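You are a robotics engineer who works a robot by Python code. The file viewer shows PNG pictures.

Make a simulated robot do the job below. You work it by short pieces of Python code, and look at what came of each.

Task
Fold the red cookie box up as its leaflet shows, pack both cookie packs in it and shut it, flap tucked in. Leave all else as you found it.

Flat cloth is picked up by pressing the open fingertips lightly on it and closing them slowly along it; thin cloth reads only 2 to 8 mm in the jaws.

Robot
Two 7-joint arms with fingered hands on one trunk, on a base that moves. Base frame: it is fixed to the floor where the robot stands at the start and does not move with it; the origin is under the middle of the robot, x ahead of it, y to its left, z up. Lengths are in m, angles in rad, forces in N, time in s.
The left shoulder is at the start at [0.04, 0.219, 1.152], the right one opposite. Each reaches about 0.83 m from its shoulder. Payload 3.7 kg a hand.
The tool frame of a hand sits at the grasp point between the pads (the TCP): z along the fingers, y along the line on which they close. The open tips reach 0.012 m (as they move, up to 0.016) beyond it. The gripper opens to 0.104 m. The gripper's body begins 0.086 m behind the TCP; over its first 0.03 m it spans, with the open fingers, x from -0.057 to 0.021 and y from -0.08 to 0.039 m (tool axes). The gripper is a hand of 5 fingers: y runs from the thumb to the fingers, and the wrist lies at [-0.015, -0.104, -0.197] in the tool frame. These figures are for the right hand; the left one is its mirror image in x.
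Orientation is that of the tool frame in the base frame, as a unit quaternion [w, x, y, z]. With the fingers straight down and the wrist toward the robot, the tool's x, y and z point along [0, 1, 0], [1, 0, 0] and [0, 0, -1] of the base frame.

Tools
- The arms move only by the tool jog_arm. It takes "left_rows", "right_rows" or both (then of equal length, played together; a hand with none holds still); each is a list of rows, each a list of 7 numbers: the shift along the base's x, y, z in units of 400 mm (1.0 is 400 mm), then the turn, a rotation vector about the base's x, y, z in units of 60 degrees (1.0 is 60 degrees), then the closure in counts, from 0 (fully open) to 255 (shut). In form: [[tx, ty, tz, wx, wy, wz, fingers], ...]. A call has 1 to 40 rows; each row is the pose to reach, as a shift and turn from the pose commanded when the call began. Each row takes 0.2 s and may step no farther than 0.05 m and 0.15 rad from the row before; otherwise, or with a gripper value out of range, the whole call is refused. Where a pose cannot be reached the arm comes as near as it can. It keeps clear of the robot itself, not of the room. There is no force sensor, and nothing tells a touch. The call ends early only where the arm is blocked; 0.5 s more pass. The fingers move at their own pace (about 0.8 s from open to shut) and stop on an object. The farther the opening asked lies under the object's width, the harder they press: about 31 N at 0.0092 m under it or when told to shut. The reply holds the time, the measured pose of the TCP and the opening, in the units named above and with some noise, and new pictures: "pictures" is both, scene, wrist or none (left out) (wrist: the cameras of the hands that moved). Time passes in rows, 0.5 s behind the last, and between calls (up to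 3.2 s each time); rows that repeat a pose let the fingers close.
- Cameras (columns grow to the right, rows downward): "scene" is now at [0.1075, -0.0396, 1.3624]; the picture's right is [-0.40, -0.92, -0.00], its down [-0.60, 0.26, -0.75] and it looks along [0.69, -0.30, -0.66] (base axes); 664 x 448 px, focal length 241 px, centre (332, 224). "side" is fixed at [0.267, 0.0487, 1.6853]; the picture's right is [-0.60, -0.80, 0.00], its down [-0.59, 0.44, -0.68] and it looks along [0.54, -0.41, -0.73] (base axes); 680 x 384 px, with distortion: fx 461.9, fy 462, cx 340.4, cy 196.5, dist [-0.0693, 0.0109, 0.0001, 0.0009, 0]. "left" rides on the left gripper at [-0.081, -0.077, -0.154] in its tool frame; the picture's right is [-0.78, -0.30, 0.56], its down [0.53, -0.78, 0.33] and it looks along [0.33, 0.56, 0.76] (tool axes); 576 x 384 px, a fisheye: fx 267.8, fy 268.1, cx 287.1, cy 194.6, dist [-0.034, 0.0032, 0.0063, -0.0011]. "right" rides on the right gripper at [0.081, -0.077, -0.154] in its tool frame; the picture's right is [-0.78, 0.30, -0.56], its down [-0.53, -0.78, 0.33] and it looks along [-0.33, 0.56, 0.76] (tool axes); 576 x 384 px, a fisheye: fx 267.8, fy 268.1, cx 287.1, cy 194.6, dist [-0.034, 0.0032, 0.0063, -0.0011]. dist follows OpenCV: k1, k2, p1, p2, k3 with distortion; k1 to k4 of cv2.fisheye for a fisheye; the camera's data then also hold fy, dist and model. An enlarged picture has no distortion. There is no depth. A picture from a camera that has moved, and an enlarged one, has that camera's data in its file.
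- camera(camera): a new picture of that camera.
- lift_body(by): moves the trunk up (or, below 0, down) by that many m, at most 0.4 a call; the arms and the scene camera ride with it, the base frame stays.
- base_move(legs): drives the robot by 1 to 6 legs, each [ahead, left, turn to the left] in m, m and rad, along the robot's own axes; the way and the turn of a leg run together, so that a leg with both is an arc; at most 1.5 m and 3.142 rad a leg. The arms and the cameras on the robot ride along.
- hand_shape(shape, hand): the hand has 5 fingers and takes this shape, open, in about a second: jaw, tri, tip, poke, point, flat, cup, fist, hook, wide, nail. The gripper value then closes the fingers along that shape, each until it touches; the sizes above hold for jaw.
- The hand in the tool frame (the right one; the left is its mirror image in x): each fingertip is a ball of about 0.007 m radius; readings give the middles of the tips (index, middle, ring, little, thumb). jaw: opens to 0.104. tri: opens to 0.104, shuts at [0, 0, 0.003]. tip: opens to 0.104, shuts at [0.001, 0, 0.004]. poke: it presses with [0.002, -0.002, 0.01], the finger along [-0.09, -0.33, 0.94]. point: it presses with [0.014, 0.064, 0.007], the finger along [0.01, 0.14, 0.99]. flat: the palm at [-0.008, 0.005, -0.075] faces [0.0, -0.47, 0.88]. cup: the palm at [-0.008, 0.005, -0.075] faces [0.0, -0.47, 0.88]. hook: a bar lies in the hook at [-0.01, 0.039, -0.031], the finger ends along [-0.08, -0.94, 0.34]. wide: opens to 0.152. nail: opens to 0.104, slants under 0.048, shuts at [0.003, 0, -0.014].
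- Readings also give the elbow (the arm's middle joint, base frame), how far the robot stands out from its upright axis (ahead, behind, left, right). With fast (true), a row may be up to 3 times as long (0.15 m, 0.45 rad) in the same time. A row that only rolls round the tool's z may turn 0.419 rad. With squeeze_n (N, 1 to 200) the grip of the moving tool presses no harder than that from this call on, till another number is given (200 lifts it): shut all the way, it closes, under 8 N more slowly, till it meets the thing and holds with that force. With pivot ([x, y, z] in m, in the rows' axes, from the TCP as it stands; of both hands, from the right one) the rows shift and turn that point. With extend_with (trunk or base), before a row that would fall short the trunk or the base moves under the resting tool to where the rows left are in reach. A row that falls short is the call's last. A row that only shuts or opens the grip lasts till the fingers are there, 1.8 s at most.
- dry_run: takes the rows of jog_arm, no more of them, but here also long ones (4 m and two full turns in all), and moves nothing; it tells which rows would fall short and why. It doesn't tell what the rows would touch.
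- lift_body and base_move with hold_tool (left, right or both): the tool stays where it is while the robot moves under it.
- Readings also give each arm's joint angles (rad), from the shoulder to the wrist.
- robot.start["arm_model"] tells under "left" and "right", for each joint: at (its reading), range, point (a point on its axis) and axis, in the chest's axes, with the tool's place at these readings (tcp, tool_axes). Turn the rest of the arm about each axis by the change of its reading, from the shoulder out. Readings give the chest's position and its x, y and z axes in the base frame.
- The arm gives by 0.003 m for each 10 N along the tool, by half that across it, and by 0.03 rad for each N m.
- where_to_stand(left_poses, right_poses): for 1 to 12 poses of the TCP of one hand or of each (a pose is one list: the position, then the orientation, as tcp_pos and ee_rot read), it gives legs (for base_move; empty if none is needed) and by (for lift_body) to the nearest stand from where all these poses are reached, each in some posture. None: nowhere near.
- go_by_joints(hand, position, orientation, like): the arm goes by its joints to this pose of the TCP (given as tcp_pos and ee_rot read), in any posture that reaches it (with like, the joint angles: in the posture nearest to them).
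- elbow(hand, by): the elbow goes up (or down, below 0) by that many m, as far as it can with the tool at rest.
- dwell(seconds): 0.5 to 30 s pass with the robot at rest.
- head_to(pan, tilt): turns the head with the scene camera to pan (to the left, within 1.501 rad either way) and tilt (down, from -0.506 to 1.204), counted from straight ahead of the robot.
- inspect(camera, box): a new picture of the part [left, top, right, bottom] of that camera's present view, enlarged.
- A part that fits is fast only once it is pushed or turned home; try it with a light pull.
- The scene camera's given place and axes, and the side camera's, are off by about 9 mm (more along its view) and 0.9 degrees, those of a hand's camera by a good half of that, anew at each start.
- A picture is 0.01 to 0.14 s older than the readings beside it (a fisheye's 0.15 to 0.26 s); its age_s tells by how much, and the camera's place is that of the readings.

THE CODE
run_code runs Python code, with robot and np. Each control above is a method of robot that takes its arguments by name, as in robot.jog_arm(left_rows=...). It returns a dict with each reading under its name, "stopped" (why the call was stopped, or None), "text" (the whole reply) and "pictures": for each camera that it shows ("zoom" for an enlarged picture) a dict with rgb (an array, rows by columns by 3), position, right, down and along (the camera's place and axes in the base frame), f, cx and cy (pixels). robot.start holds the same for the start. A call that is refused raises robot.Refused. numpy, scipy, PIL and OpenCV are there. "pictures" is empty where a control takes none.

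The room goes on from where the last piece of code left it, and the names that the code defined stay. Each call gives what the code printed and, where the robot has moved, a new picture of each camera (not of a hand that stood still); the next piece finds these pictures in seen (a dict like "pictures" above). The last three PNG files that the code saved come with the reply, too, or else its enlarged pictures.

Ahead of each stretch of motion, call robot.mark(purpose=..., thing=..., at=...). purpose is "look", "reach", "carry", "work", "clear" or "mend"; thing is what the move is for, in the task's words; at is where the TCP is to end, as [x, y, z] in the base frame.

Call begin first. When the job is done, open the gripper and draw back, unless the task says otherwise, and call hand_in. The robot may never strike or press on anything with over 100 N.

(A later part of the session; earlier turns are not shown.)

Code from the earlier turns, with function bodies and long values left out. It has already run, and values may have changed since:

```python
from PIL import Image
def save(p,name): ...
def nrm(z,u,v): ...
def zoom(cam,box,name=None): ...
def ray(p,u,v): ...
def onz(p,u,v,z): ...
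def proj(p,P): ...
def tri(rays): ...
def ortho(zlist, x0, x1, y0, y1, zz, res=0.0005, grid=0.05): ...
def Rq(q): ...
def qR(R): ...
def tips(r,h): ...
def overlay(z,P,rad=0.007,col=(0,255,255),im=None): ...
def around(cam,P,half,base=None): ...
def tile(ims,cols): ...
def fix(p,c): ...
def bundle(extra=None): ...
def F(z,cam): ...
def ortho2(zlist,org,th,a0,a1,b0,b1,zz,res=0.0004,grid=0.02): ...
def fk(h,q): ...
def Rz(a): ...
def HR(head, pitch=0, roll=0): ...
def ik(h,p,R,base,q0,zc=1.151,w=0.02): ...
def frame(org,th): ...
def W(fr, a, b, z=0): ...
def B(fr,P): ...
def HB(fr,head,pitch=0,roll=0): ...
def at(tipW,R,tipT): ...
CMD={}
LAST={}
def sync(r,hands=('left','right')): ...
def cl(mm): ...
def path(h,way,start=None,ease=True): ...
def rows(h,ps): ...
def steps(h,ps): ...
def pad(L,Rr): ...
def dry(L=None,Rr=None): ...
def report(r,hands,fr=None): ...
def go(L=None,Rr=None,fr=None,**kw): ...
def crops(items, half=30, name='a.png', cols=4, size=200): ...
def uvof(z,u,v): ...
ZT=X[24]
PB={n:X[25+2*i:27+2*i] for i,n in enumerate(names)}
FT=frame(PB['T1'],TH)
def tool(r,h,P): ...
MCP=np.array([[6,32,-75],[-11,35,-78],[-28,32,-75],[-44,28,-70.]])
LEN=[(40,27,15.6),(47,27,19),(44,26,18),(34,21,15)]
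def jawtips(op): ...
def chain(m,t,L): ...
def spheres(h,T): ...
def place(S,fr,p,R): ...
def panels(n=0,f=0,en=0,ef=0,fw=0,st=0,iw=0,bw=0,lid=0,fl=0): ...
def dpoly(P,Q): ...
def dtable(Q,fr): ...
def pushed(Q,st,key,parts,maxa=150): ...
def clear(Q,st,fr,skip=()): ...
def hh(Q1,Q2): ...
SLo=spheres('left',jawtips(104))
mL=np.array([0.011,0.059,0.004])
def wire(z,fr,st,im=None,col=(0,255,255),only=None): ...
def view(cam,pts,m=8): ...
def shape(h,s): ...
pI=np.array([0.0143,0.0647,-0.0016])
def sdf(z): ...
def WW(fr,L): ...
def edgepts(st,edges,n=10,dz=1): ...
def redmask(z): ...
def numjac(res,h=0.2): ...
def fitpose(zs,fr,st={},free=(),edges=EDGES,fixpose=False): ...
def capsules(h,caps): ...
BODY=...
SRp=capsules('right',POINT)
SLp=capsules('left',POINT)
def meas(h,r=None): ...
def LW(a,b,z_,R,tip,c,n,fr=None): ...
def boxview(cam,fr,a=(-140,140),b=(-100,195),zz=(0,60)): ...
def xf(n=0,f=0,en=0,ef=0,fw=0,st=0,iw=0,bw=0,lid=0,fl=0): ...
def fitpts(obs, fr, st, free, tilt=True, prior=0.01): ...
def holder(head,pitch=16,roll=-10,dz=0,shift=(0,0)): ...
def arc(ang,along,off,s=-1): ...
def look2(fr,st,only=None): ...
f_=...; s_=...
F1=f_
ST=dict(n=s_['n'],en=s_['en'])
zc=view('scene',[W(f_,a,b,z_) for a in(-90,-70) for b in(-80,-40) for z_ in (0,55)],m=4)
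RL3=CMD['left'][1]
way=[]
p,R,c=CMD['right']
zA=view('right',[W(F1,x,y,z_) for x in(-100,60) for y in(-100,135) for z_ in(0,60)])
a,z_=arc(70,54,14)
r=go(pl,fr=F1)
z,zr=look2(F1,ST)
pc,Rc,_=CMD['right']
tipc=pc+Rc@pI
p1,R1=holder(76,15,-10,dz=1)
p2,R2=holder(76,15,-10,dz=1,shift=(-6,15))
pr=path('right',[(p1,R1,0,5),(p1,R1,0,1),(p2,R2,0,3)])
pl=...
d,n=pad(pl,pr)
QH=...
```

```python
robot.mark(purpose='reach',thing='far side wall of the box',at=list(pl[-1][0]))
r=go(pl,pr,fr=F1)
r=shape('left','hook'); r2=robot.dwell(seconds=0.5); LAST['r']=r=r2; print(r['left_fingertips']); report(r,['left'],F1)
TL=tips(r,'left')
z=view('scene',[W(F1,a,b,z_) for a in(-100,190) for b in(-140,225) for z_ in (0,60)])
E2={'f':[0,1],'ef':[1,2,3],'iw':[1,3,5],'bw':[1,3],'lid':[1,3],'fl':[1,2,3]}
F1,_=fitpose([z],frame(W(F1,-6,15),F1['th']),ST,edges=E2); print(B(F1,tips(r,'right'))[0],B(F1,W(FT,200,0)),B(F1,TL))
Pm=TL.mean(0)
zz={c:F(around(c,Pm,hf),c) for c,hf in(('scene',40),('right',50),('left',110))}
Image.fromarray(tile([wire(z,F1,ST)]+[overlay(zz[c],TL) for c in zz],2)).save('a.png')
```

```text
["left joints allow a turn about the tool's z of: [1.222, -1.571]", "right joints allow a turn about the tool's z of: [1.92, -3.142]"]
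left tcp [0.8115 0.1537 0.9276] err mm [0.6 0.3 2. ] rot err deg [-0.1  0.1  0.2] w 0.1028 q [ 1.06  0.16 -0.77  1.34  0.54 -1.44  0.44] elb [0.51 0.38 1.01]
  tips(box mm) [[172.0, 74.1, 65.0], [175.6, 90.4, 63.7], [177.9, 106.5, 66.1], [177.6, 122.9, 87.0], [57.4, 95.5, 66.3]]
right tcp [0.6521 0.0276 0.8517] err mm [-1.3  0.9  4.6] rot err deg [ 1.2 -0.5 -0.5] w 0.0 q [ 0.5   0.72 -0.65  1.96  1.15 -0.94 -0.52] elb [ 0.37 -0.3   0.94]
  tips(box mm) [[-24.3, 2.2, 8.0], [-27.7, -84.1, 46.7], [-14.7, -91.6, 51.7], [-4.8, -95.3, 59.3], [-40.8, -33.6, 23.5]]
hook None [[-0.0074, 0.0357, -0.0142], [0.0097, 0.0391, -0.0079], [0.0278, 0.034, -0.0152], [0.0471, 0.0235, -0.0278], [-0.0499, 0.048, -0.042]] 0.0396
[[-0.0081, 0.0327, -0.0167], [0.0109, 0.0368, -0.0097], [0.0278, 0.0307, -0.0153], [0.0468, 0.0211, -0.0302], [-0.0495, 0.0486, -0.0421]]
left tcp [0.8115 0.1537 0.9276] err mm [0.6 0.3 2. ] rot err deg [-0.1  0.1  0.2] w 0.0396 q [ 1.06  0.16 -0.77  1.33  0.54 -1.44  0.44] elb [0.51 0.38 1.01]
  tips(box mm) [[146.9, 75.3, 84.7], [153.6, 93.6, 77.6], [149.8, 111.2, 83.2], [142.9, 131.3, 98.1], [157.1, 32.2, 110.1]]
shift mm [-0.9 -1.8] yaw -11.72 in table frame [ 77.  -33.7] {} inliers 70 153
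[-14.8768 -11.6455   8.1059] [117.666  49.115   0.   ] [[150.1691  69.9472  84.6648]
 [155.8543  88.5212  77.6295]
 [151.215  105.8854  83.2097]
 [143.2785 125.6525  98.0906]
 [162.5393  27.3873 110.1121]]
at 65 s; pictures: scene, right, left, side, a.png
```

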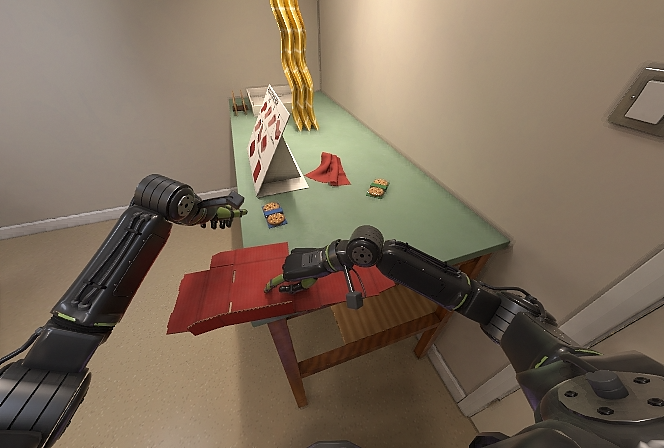

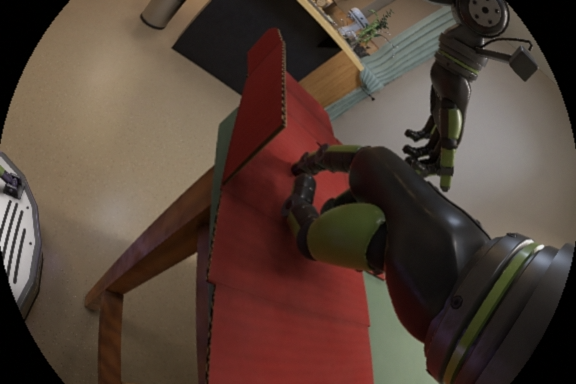

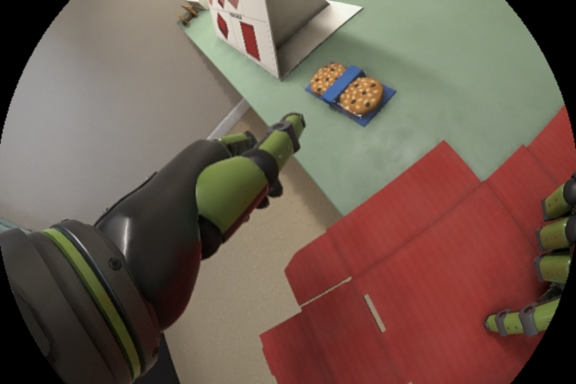

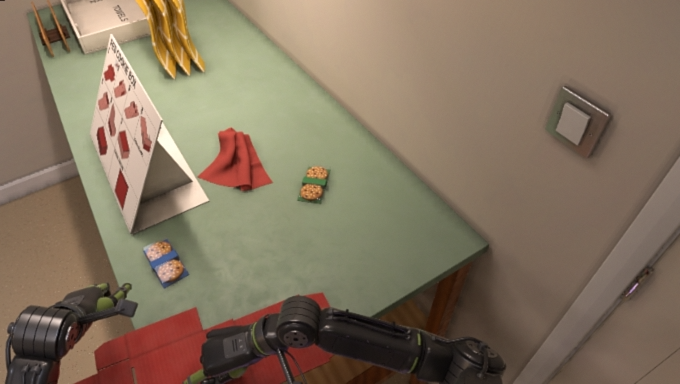

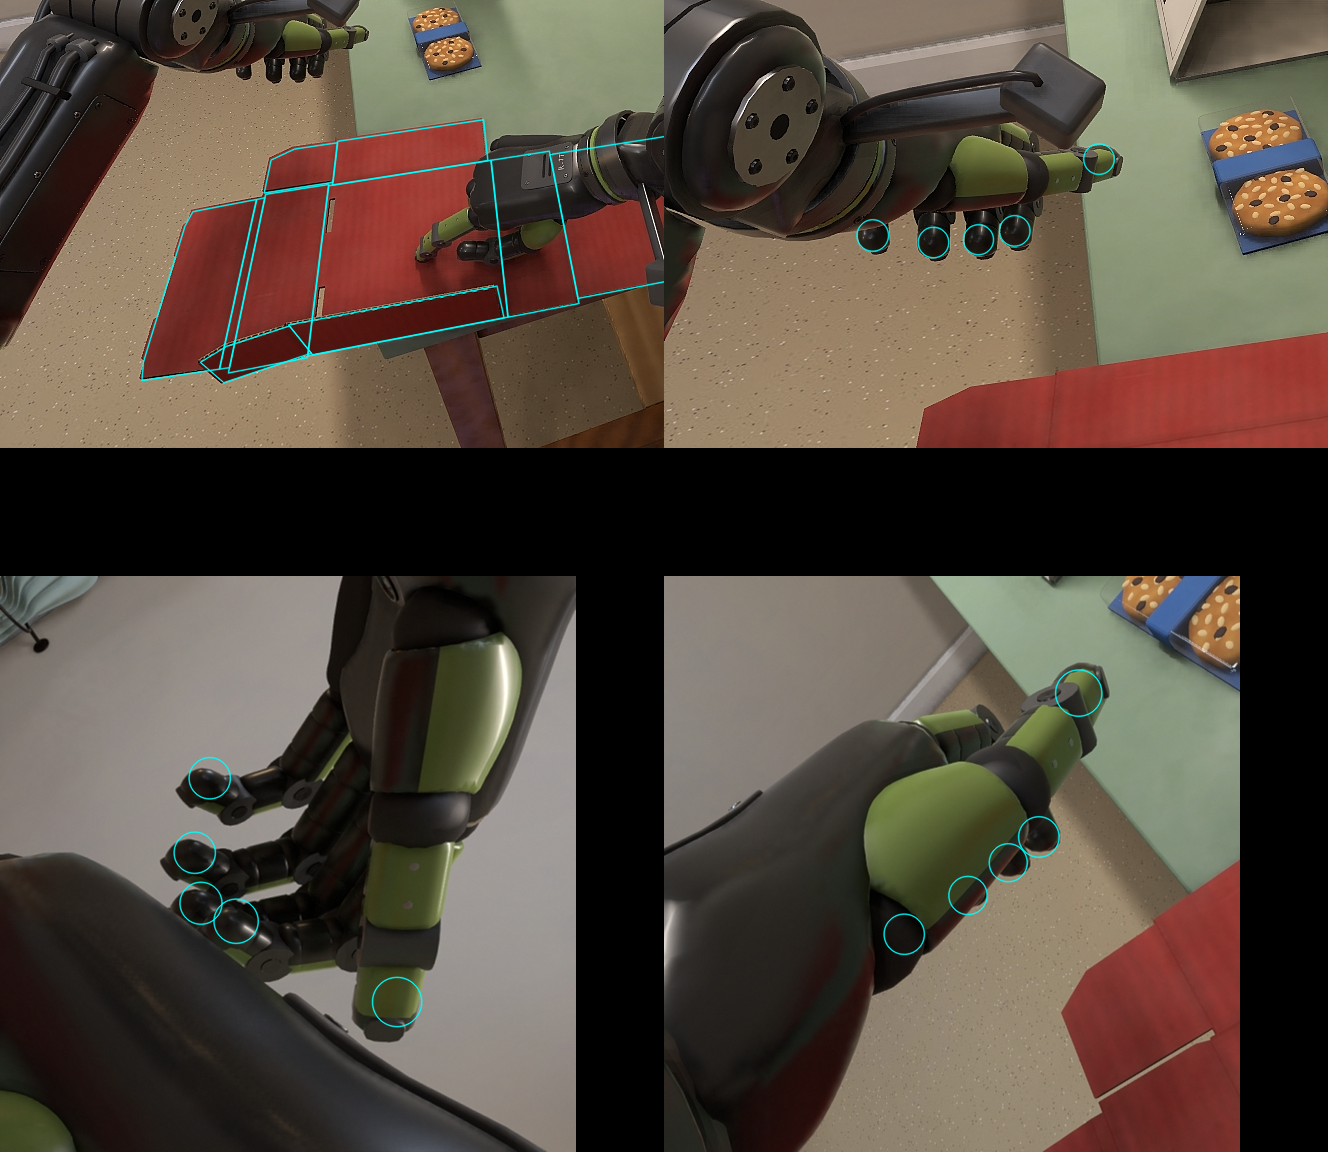

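```python
def readtips(r,h):
    T=np.array(r[h+'_fingertips'])*1000
    if h=='left': T[:,0]*=-1
    return T
Th=readtips(LAST['r'],'left'); HOOK=list(BODY)
for i in range(4):
    c=chain(MCP[i],Th[i],LEN[i]); print(np.round(c))
    for j,(r0,r1) in enumerate([(9,8.5),(8.5,7.5),(7.5,8)]): HOOK.append((c[j],c[j+1],r0,r1,i))
HOOK+=[([0,-25,-92],[28,-10,-80],14,15,4),([28,-10,-80],[38,0,-72],15,11,4),([38,0,-72],[47,30,-55],9.5,10,4),([47,30,-55],[50,49,-42],9,9,4)]
SLh=capsules('left',HOOK); hI=np.array(LAST['r']['left_fingertips'][0])
RH_=HB(F1,2,0)
def touch(S,R,tip,b,ang,along,s,key,st,extra=0):
    # place tip on the panel's arc so that the hand just touches it
    for off in np.arange(30,0,-0.5):
        a,z_=arc(ang,along,off,s); Q=place(S,F1,at(W(F1,a,b,z_),R,tip),R)
        if dpoly(panels(**{**st,key:ang})[key],Q).min()<0: break
    return arc(ang,along,off-extra,s)
way=[LW(158,65,30,RH_,hI,0,3),LW(156,65,-13,RH_,hI,0,3),LW(129,62,-14,RH_,hI,0,2)]
for ang,al,b,ex,n in [(32,46,60,0,3),(60,46,32,1,3),(90,47,20,2,2),(118,48,20,3,2),(142,48,20,4,3)]:
    a,z_=touch(SLh,RH_,hI,b,ang,al,1,'f',ST,ex); way.append(LW(a,b,z_,RH_,hI,0,n))
pl=path('left',way)
p,R,c=CMD['right']; pr=path('right',[(p+[0,0,-0.002],R,0,3)]); QH=place(SRp,F1,p+[0,0,0.005],R)
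st=dict(ST,f=0)
for i,(p_,R_,c) in enumerate(pl):
    Q=place(SLh,F1,p_,R_)
    if i>=7: pushed(Q,st,'f',['f'],179)
    print(i,np.round(B(F1,p_+R_@hI)),st['f'],clear(Q,st,F1),hh(Q,QH))
dry(pl,pr);
```

```text
[[  6.  32. -75.]
 [  7.  58. -44.]
 [  8.  48. -19.]
 [  8.  33. -17.]]
[[-11.  35. -78.]
 [-11.  64. -41.]
 [-11.  55. -15.]
 [-11.  37. -10.]]
[[-28.  32. -75.]
 [-28.  59. -40.]
 [-28.  49. -17.]
 [-28.  31. -15.]]
[[-44.  28. -70.]
 [-45.  48. -42.]
 [-47.  35. -26.]
 [-47.  21. -30.]]
0 [152.  68.  73.] 0 {} (113, 7, 5)
1 [156.  66.  51.] 0 {} (91, 7, 5)
2 [158.  65.  30.] 0 {} (72, 7, 5)
3 [158.  65.  12.] 0 {'f': (15, 0), 'ef': (13, 2), 'table': (8, 0)} (58, 7, 5)
4 [157.  65.  -5.] 0 {'f': (12, 0), 'ef': (5, 3), 'table': (2, 0)} (46, 7, 5)
5 [156.  65. -13.] 0 {'f': (15, 0), 'ef': (2, 3), 'table': (2, 0)} (41, 7, 3)
6 [142.  63. -14.] 0 {'f': (7, 0), 'ef': (-8, 3), 'table': (2, 0)} (36, 7, 3)
7 [129.  62. -14.] 0 {'f': (3, 0), 'ef': (-7, 3), 'table': (2, 0)} (34, 7, 3)
8 [131.  62. -12.] 0 {'f': (3, 0), 'ef': (-8, 3), 'table': (2, 0)} (36, 7, 5)
9 [134.  61.  -7.] 2 {'f': (0, 0), 'ef': (-8, 3), 'table': (1, 0)} (39, 7, 5)
10 [136.  60.  -0.] 9 {'f': (1, 0), 'ef': (-7, 3), 'table': (0, 0)} (43, 7, 5)
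11 [132.  53.  10.] 21 {'f': (0, 0), 'ef': (-7, 3), 'table': (3, 0)} (47, 7, 5)
12 [123.  42.  25.] 41 {'f': (0, 0), 'ef': (-7, 3), 'table': (13, 1)} (53, 7, 5)
13 [113.  32.  36.] 62 {'f': (0, 2), 'ef': (-7, 3)} (61, 7, 5)
14 [107.  25.  44.] 74 {'f': (1, 3), 'ef': (-5, 3)} (66, 7, 5)
15 [99. 20. 48.] 93 {'f': (1, 3), 'ef': (1, 3)} (60, 4, 3)
16 [83. 19. 48.] 107 {'f': (0, 3), 'ef': (1, 3)} (51, 4, 3)
17 [67. 20. 48.] 122 {'f': (0, 2), 'ef': (6, 3)} (45, 4, 3)
18 [58. 20. 45.] 133 {'f': (1, 2), 'ef': (8, 2)} (42, 4, 3)
19 [51. 20. 40.] 143 {'f': (0, 1), 'ef': (8, 2)} (38, 4, 3)
20 [49. 20. 37.] 149 {'f': (1, 1), 'ef': (9, 2)} (37, 4, 3)
left rows 21 max step [0.023 0.06 ]
right rows 21 max step [0.001 0.   ]
every row is in reach
left fingertips at the last pose, as now bent (base frame): [[0.731, 0.109, 0.898], [0.738, 0.126, 0.891], [0.735, 0.144, 0.897], [0.728, 0.165, 0.911], [0.738, 0.065, 0.923]]
right fingertips at the last pose, as now bent (base frame): [[0.66, 0.089, 0.86], [0.644, 0.007, 0.901], [0.655, -0.003, 0.907], [0.665, -0.008, 0.913], [0.639, 0.057, 0.876]]
at 65 s; pictures: scene, side
```

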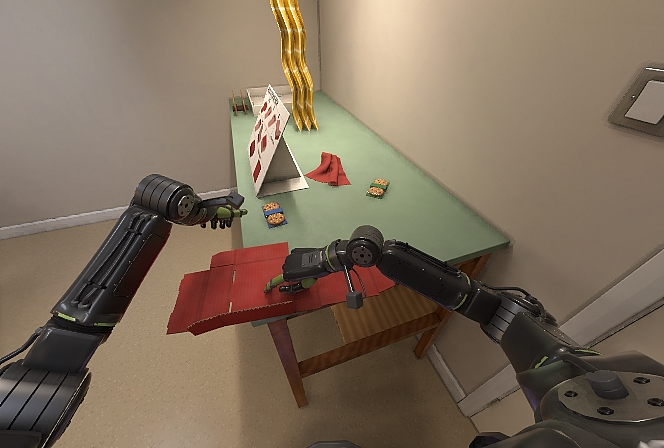

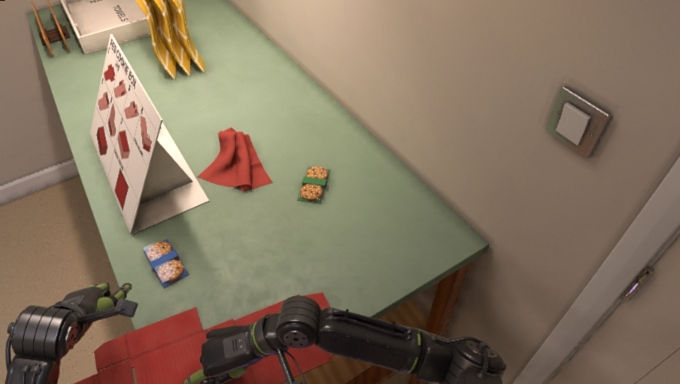

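```python
Ra=HB(F1,0,0,-11); Rb=HB(F1,-6,0,-4); Rc=HB(F1,-10,0,3)
way=[LW(160,67,30,Ra,hI,0,3),LW(158,67,-16,Ra,hI,0,3),LW(128,63,-16,Ra,hI,0,2)]
for ang,al,off,b,R,n in [(28,45,9,61,Ra,3),(58,46,9,36,Rb,3),(88,47,9,22,Rc,2),(116,48,10,21,Rc,2),(147,48,11,21,Rc,3)]:
    a,z_=arc(ang,al,off,1); way.append(LW(a,b,z_,R,hI,0,n))
pl=path('left',way)
st=dict(ST,f=0)
for i,(p_,R_,c) in enumerate(pl):
    Q=place(SLh,F1,p_,R_)
    if i>=7: pushed(Q,st,'f',['f'],179)
    print(i,np.round(B(F1,p_+R_@hI)),st['f'],clear(Q,st,F1),hh(Q,QH))
dry(pl,pr);
```

```text
0 [152.  69.  73.] 0 {} (121, 7, 5)
1 [157.  68.  51.] 0 {} (113, 7, 5)
2 [160.  67.  30.] 0 {} (103, 7, 5)
3 [160.  67.  11.] 0 {'ef': (13, 3), 'table': (8, 0)} (90, 7, 3)
4 [159.  67.  -8.] 0 {'f': (15, 0), 'ef': (9, 3), 'table': (3, 0)} (78, 7, 3)
5 [158.  67. -16.] 0 {'ef': (13, 3), 'table': (4, 0)} (73, 7, 3)
6 [143.  65. -16.] 0 {'f': (9, 0), 'ef': (5, 3), 'table': (4, 0)} (69, 7, 3)
7 [128.  63. -16.] 0 {'f': (2, 0), 'ef': (0, 3), 'table': (3, 0)} (66, 7, 2)
8 [127.  63. -10.] 3 {'f': (0, 0), 'ef': (-1, 3), 'table': (3, 0)} (70, 7, 2)
9 [126.  62.   3.] 14 {'f': (0, 0), 'ef': (-5, 3), 'table': (4, 0)} (78, 7, 2)
10 [125.  61.  14.] 28 {'f': (0, 0), 'ef': (-8, 3), 'table': (10, 0)} (85, 7, 5)
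11 [123.  56.  22.] 38 {'f': (0, 0), 'ef': (-9, 3), 'table': (15, 0)} (85, 7, 5)
12 [119.  45.  29.] 48 {'f': (0, 0), 'ef': (-8, 3)} (81, 7, 5)
13 [114.  36.  35.] 59 {'f': (1, 0), 'ef': (-9, 3)} (78, 7, 5)
14 [104.  28.  43.] 73 {'f': (0, 0), 'ef': (-3, 3)} (70, 4, 3)
15 [92. 22. 48.] 89 {'f': (1, 0), 'ef': (3, 3)} (57, 4, 3)
16 [80. 21. 48.] 103 {'f': (1, 0), 'ef': (6, 3)} (52, 4, 3)
17 [69. 21. 49.] 115 {'f': (0, 0), 'ef': (9, 3)} (46, 4, 3)
18 [60. 21. 45.] 127 {'f': (0, 0), 'ef': (10, 2)} (41, 4, 3)
19 [51. 21. 40.] 139 {'f': (0, 0), 'ef': (9, 2)} (37, 4, 3)
20 [47. 21. 36.] 146 {'f': (0, 1), 'ef': (10, 2)} (36, 4, 3)
left rows 21 max step [0.023 0.102]
right rows 21 max step [0.001 0.   ]
every row is in reach
left fingertips at the last pose, as now bent (base frame): [[0.73, 0.11, 0.897], [0.74, 0.125, 0.891], [0.741, 0.144, 0.898], [0.738, 0.165, 0.913], [0.727, 0.064, 0.92]]
right fingertips at the last pose, as now bent (base frame): [[0.66, 0.089, 0.86], [0.644, 0.007, 0.901], [0.655, -0.003, 0.907], [0.665, -0.008, 0.913], [0.639, 0.057, 0.876]]
at 65 s; pictures: scene, side
```

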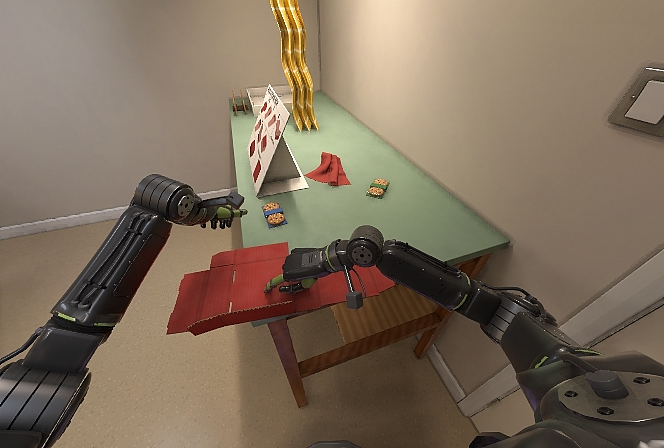

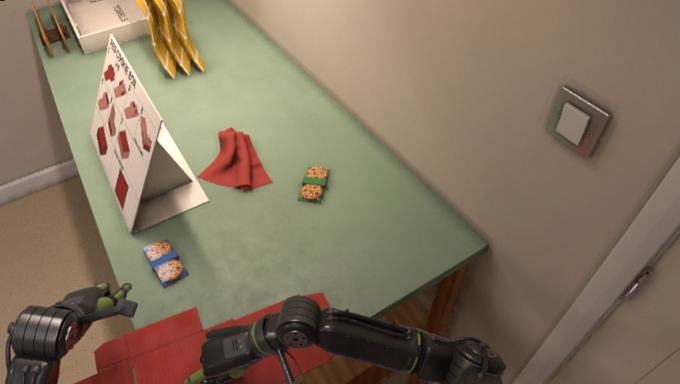

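```python
way=[LW(160,69,30,Ra,hI,0,3),LW(158,69,-16,Ra,hI,0,3),LW(128,65,-17,Ra,hI,0,2)]
for ang,al,off,b,R,n in [(28,45,9,63,Ra,3),(58,46,9,37,Rb,3),(88,47,9,22,Rc,2)]:
    a,z_=arc(ang,al,off,1); way.append(LW(a,b,z_,R,hI,0,n))
pl=path('left',way)
robot.mark(purpose='work',thing='far side wall of the box: fold it up',at=list(pl[-1][0]))
r=go(pl,pr,fr=F1); print(r['left_fingertips'])
def look3(fr,st,cam2='left',a=(-100,110),b=(-140,205),a2=(-90,120),b2=(-80,135)):
    z=view('scene',[W(fr,x,y,z_) for x in a for y in b for z_ in (0,60)])
    zr=view(cam2,[W(fr,x,y,z_) for x in a2 for y in b2 for z_ in(0,60)])
    Image.fromarray(tile([z['rgb'],zr['rgb'],wire(z,fr,st),wire(zr,fr,st)],2)).save('a.png'); return z,zr
z,zl=look3(F1,dict(ST,f=88))
```

```text
["left joints allow a turn about the tool's z of: [1.745, -1.222]", "right joints allow a turn about the tool's z of: [1.92, -3.142]"]
left tcp [0.7454 0.1231 0.8911] err mm [-1.5  1.2  0.1] rot err deg [-0.3  0.1  0.3] w 0.0396 q [ 0.92  0.18 -0.86  1.58  0.47 -1.5   0.52] elb [0.49 0.38 0.97]
  tips(box mm) [[91.5, 22.4, 46.7], [97.8, 41.4, 41.7], [94.6, 58.9, 48.1], [88.2, 78.5, 63.8], [99.0, -21.5, 71.3]]
right tcp [0.6532 0.0278 0.8529] err mm [-0.2  1.1  7.8] rot err deg [ 1.8 -0.7  0. ] w 0.0 q [ 0.5   0.73 -0.65  1.96  1.17 -0.93 -0.54] elb [ 0.36 -0.3   0.95]
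  tips(box mm) [[-17.8, -13.2, 8.6], [-15.0, -98.3, 47.6], [-1.5, -105.1, 52.6], [8.6, -108.3, 60.1], [-31.1, -48.4, 24.9]]
[[-0.0087, 0.0338, -0.0156], [0.0109, 0.0368, -0.0097], [0.0278, 0.0307, -0.0153], [0.0468, 0.0211, -0.0302], [-0.0495, 0.0486, -0.0421]]
at 69 s; pictures: scene, right, left, side, a.png
```

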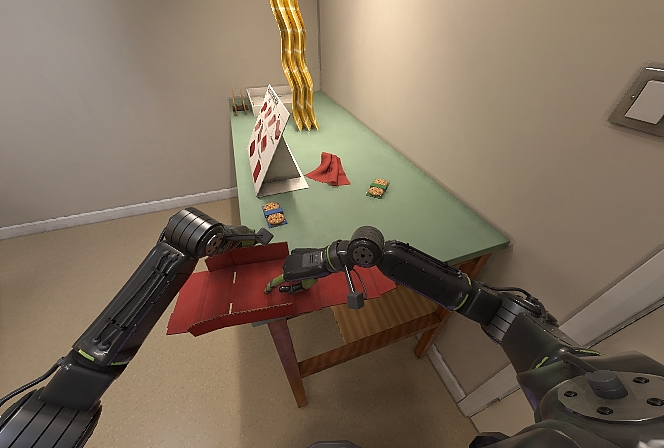

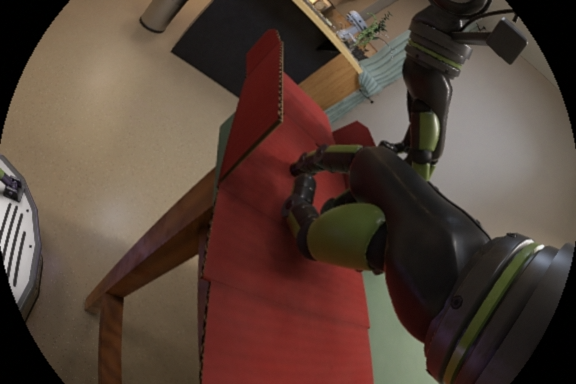

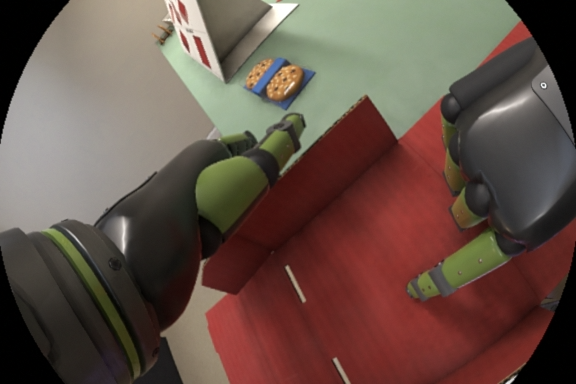

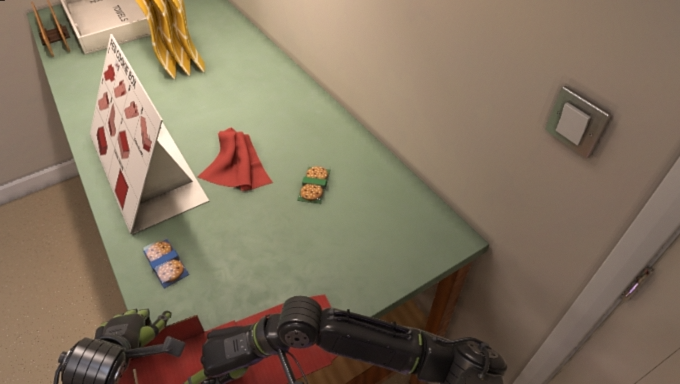

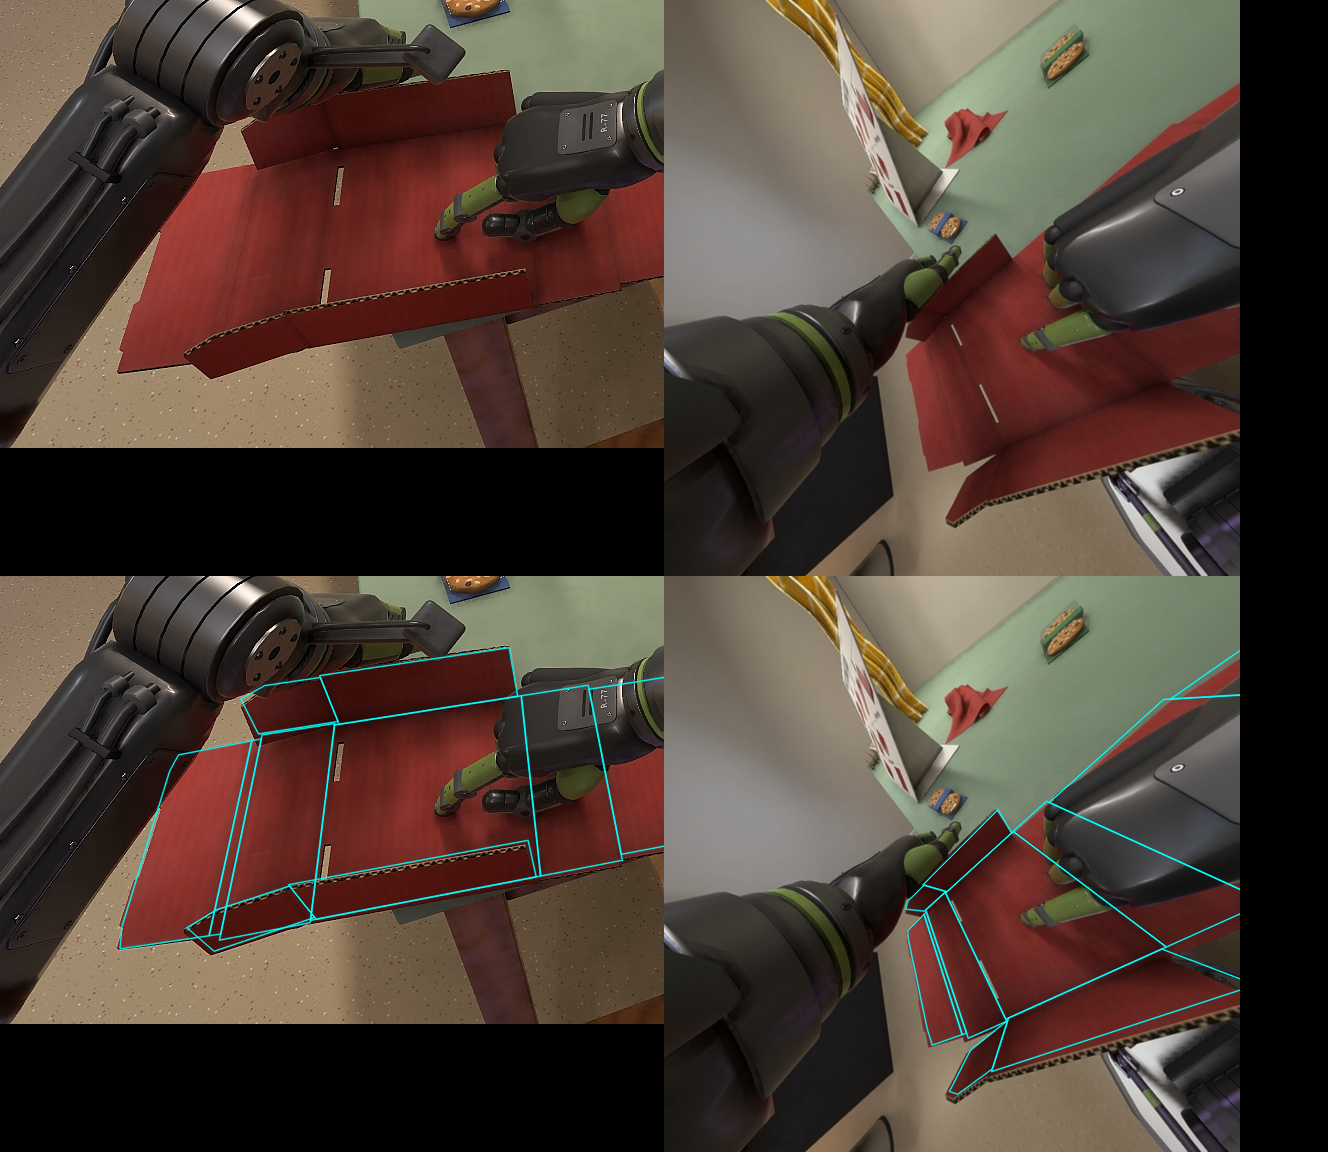

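```python
f_,s_=fitpts([(z,(525,269),'n',(-137,-72,2)),(z,(118,373),'iw',(-76,188.5,2)),(z,(184,355),'en',(-125,130,1)),(z,(211,378),'en',(-85,130,0)),(z,(509,71),'f',(137,-72,2)),(z,(241,125),'ef',(125,130,1)),(z,(259,169),'ef',(85,130,2)),
 (z,(341,167),'base',(63,66.6,2)),(z,(621,290),'bw',(-81.5,-131,2)),(zl,(994-664,236),'f',(137,-72,2)),(zl,(1014-664,257),'f',(81.5,-72,2)),(zl,(928-664,470),'iw',(-76,188.5,2))],F1,dict(ST,f=86,ef=10),['n','en','f','ef','fw','bw'],tilt=False)
F1=f_
way=[]
for ang,al,off,b,R,n in [(116,48,9,21,Rc,2),(148,48,9.5,21,Rc,4)]:
    a,z_=arc(ang,al,off,1); way.append(LW(a,b,z_,R,hI,0,n))
pl=path('left',way)
robot.mark(purpose='work',thing='far side wall of the box: crease it well over so it stands',at=list(pl[-1][0]))
r=go(pl,fr=F1); print(r['left_fingertips'])
z,zl=look3(F1,dict(ST,f=143),a2=(-30,100))
```

```text
shift [-2.5  0.3 -0. ] rot [-0.   0.  -0.8] yaw -12.5 table frame [ 74.6 -33. ] {'n': 83.2, 'en': -9.0, 'f': 81.2, 'ef': 9.0, 'fw': 0.7, 'bw': -1.2} res [0.4 1.9 0.5 0.3 1.2 1.  2.5 0.7 0.1 5.4 1.  2.3]
["left joints allow a turn about the tool's z of: [2.443, -0.873]"]
left tcp [0.7014 0.1294 0.8843] err mm [ 2.3 -1.1  6.5] rot err deg [-0.7 -0.7  0.3] w 0.0396 q [ 0.83  0.24 -0.87  1.79  0.42 -1.57  0.59] elb [0.47 0.4  0.95]
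  tips(box mm) [[49.2, 20.8, 42.0], [55.9, 38.1, 36.1], [51.7, 56.5, 41.7], [44.8, 76.1, 57.3], [56.8, -23.7, 65.3]]
[[-0.0078, 0.0338, -0.0171], [0.01, 0.0376, -0.0104], [0.0278, 0.0307, -0.0153], [0.0468, 0.0211, -0.0302], [-0.0495, 0.0486, -0.0421]]
at 70 s; pictures: scene, right, left, side, a.png
```

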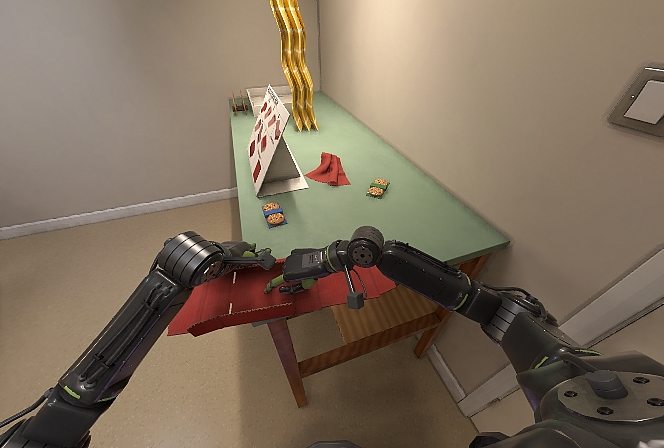

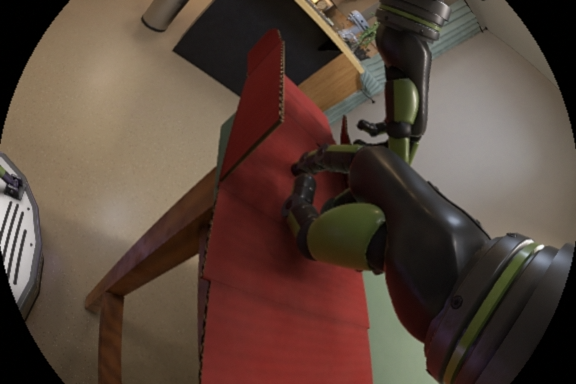

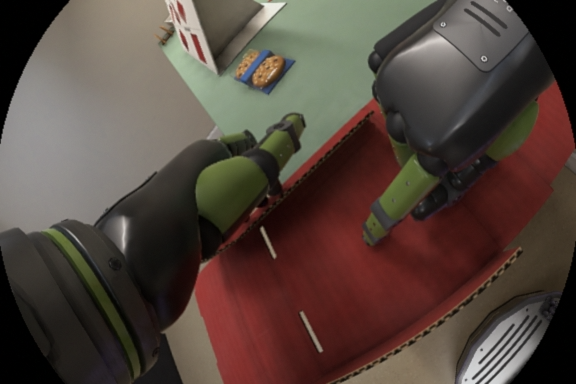

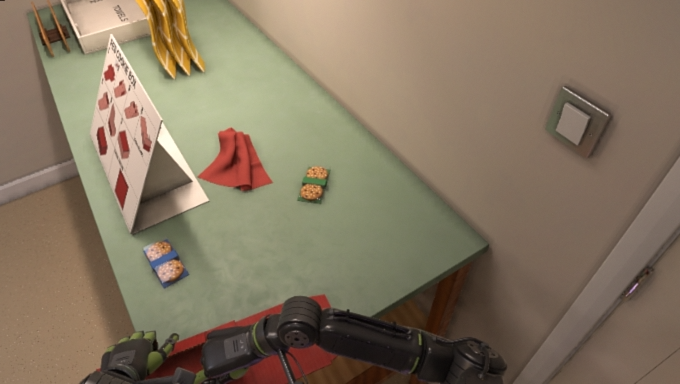

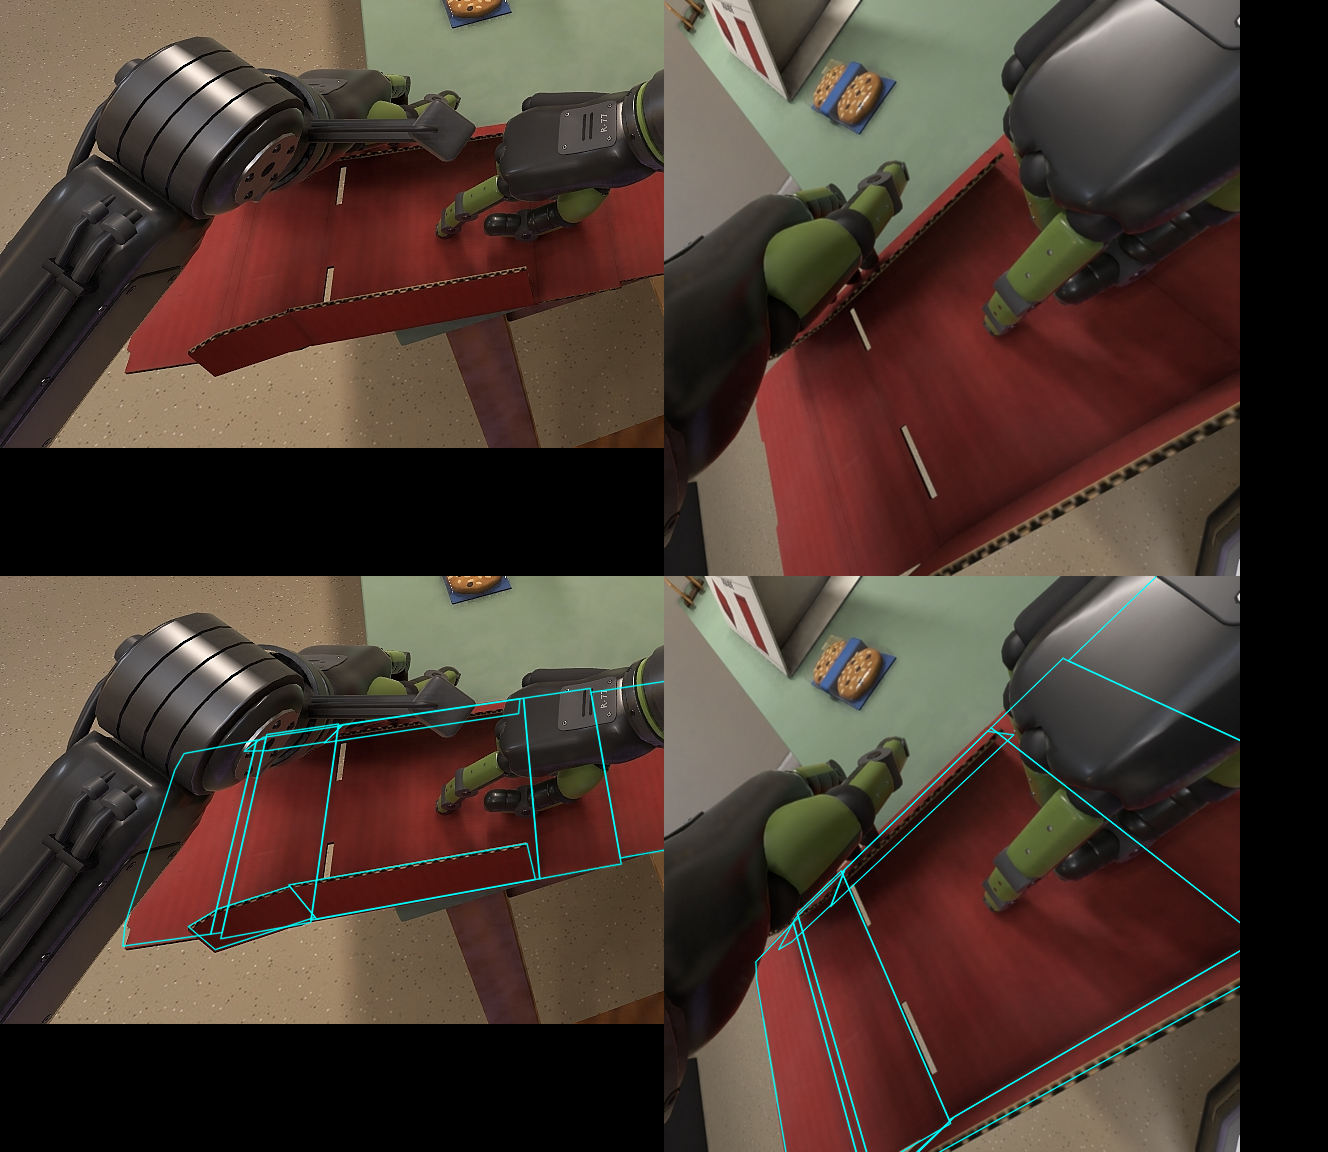

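```python
a,z_=arc(151.5,48,9.5,1)
w1=[LW(a,21,z_,Rc,hI,0,1),LW(a,21,z_,Rc,hI,0,1)]
r=go(path('left',w1),fr=F1)
way=[]
for ang,al,off,b,R,n in [(112,49,10,23,Rc,2),(80,52,12,30,Rc,2)]:
    a,z_=arc(ang,al,off,1); way.append(LW(a,b,z_,R,hI,0,n))
way.append(LW(128,60,72,HB(F1,-20,0,0),hI,0,3))
pl=path('left',way)
robot.mark(purpose='clear',thing='far side wall of the box',at=list(pl[-1][0]))
r=go(pl,fr=F1)
z,zl=look3(F1,dict(ST,f=82,ef=-9),a2=(-30,110))
```

```text
["left joints allow a turn about the tool's z of: [2.618, -0.873]"]
left tcp [0.6998 0.1303 0.8821] err mm [ 2.6 -0.6  6.5] rot err deg [-0.7 -0.7  0.3] w 0.0396 q [ 0.82  0.24 -0.88  1.8   0.42 -1.57  0.59] elb [0.47 0.4  0.95]
  tips(box mm) [[46.8, 21.5, 38.1], [53.7, 38.9, 33.6], [50.0, 57.0, 39.5], [43.1, 76.7, 55.1], [55.1, -23.1, 63.1]]
["left joints allow a turn about the tool's z of: [1.222, -1.92]"]
left tcp [0.791  0.1571 0.9164] err mm [-0.6  2.3  1.5] rot err deg [0.3 0.  0.3] w 0.0396 q [ 1.01  0.22 -0.76  1.39  0.72 -1.39  0.18] elb [0.5 0.4 1. ]
  tips(box mm) [[127.6, 62.0, 73.9], [136.3, 78.7, 66.3], [137.2, 96.7, 72.1], [134.6, 117.8, 87.1], [128.0, 17.8, 98.6]]
at 73 s; pictures: scene, left, side, a.png
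```

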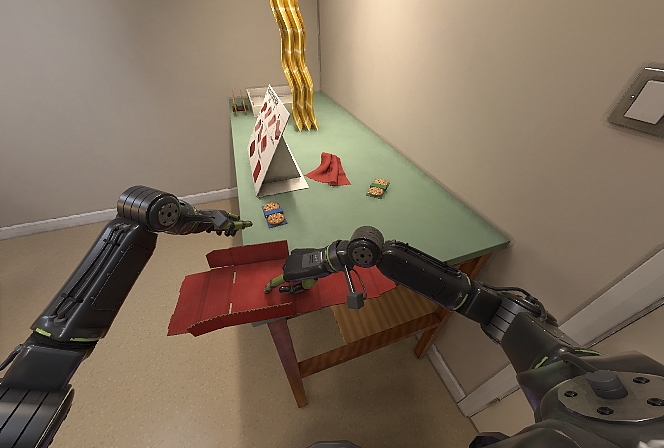

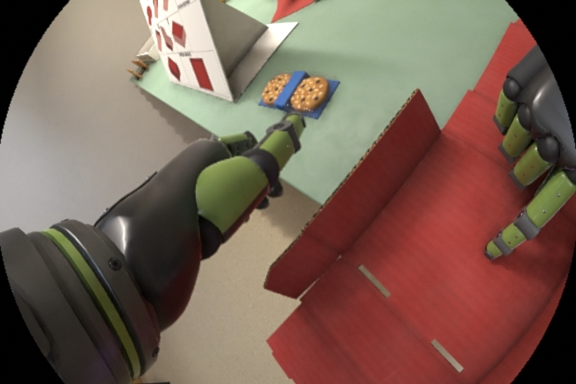

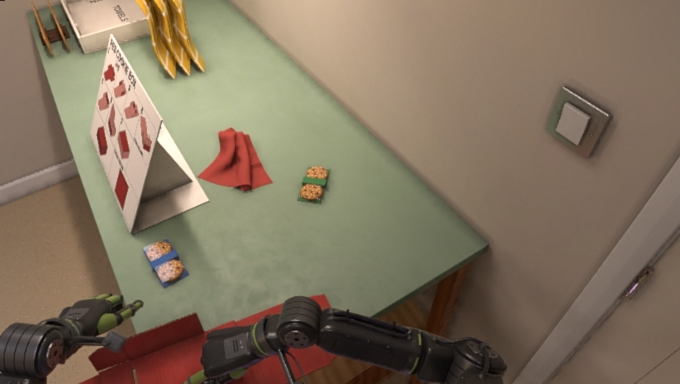

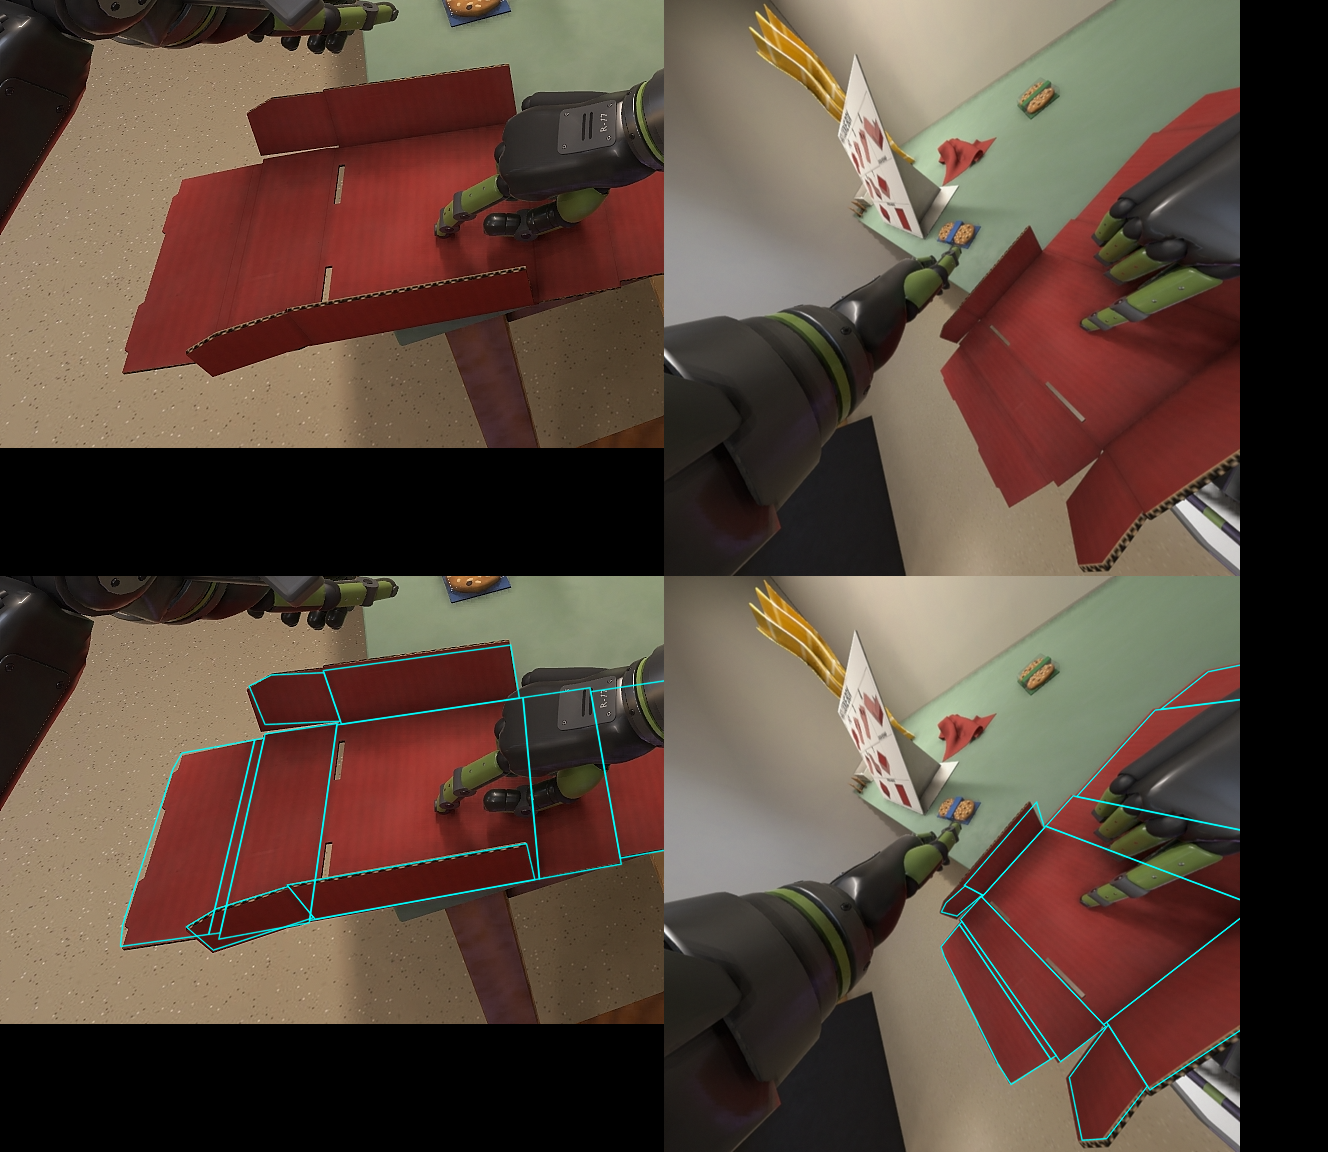

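```python
f_,s_=fitpts([(z,(525,267),'n',(-137,-72,2)),(z,(122,373),'iw',(-76,188.5,2)),(z,(182,180),'iw',(76,188.5,2)),(z,(186,352),'en',(-125,130,1)),(z,(213,376),'en',(-85,130,0)),(z,(509,66),'f',(137,-72,2)),(z,(247,113),'ef',(125,130,1)),(z,(261,155),'ef',(85,130,2)),
 (z,(342,165),'base',(63,66.6,2)),(z,(620,288),'bw',(-81.5,-131,2)),(zl,(1030-664,226),'f',(137,-72,2)),(zl,(1042-664,250),'f',(83,-72,2)),(zl,(1010-664,506),'iw',(-76,188.5,2)),(zl,(941-664,333),'ef',(125,130,1)),(zl,(942-664,370),'iw',(76,188.5,2)),(zl,(1067-664,501),'en',(-85,130,2))],F1,dict(ST,f=80,ef=-3),['n','en','f','ef','fw','bw'],tilt=True)
F1=f_; ST={k:s_[k] for k in('n','en','f','ef')}
print(B(F1,tips(r,'right'))[0], B(F1,np.r_[PB['T1'],ZT]), B(F1,W(FT,200,0)))
```

```text
shift [ 1.   0.7 -0.9] rot [-0.   0.6  0.2] yaw -12.3 table frame [ 75.7 -32.4] {'n': 81.7, 'en': -9.3, 'f': 74.4, 'ef': -4.5, 'fw': -1.9, 'bw': -4.3} res [0.5 0.8 0.5 0.7 0.4 1.3 1.8 0.9 0.2 0.1 0.4 2.9 1.  3.9 0.5 1. ]
[-16.0515 -12.6083   7.9631] [-79.437   21.6898   0.    ] [118.6594  49.2187   0.    ]
at 73 s; pictures: none, as the robot has not moved
```

```python
ST['f']=76
pL=np.array([-0.0135,0.0635,-0.001])
def earpt(s,wall,ang,along,off,h):
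    T=xf(**{('f' if s>0 else 'n'):wall,('ef' if s>0 else 'en'):ang})['ef' if s>0 else 'en']
    return T[0]@np.array([s*(81.5+h),70+along,1-off])+T[1]
Re=HB(F1,-55,-14,0)
way=[LW(*earpt(1,76,-5,45,20,34),Re,pL,0,6)]
for ang,wall,n in [(15,78,2),(45,80,2),(75,80,2),(105,78,2)]:
    way.append(LW(*earpt(1,wall,ang,45,8.5,34),Re,pL,0,n))
pl=path('left',way)
pl_more=path('left',[LW(*earpt(1,76,ang,45,8.5,36),Re,pL,0,2) for ang in (130,150)],start=pl[-1])
QH=place(SRp,F1,*meas('right')); st=dict(ST)
for i,(p_,R_,c) in enumerate(pl+pl_more):
    Q=place(SLp,F1,p_,R_)
    if i>=5: pushed(Q,st,'ef',['ef'],179)
    print(i,np.round(B(F1,p_+R_@pL)),st['ef'],clear(Q,st,F1),hh(Q,QH))
dry(pl+pl_more);
```

```text
0 [152.  47.  54.] -4.475437119312881 {} (130, 4, 3)
1 [146.  57.  49.] -4.475437119312881 {} (140, 4, 3)
2 [137.  71.  42.] -4.475437119312881 {'ef': (14, 4)} (146, 4, 0)
3 [126.  88.  35.] -4.475437119312881 {'ef': (6, 4)} (156, 4, 0)
4 [117. 103.  30.] -4.475437119312881 {'ef': (5, 4)} (164, 0, 0)
5 [113. 113.  28.] -4.475437119312881 {'ef': (9, 0)} (167, 0, 0)
6 [102. 117.  31.] -1.4754371193128808 {'ef': (0, 0)} (162, 0, 0)
7 [ 85. 116.  35.] 20.52456288068712 {'ef': (0, 0)} (152, 0, 0)
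8 [ 73. 112.  37.] 37.52456288068712 {'ef': (1, 0)} (142, 0, 0)
9 [ 62. 108.  39.] 51.52456288068712 {'ef': (1, 0)} (133, 0, 0)
10 [ 53. 100.  40.] 65.52456288068711 {'ef': (1, 0)} (122, 0, 0)
11 [47. 90. 42.] 78.52456288068711 {'ef': (0, 0)} (111, 0, 0)
12 [44. 76. 43.] 95.52456288068711 {'ef': (0, 0)} (99, 0, 0)
13 [44. 67. 44.] 106.52456288068711 {'ef': (0, 0)} (92, 0, 0)
14 [47. 59. 45.] 116.52456288068711 {'ef': (1, 0)} (88, 0, 0)
15 [51. 48. 46.] 130.5245628806871 {'ef': (1, 0)} (84, 0, 0)
16 [57. 40. 44.] 142.5245628806871 {'ef': (1, 0)} (83, 0, 0)
17 [61. 35. 43.] 149.5245628806871 {'ef': (1, 0)} (83, 0, 0)
left rows 18 max step [0.022 0.157]
every row is in reach
left fingertips at the last pose, as now bent (base frame): [[0.74, 0.147, 0.927], [0.758, 0.154, 0.919], [0.772, 0.163, 0.926], [0.788, 0.177, 0.942], [0.709, 0.112, 0.947]]
at 73 s; pictures: scene, side
```

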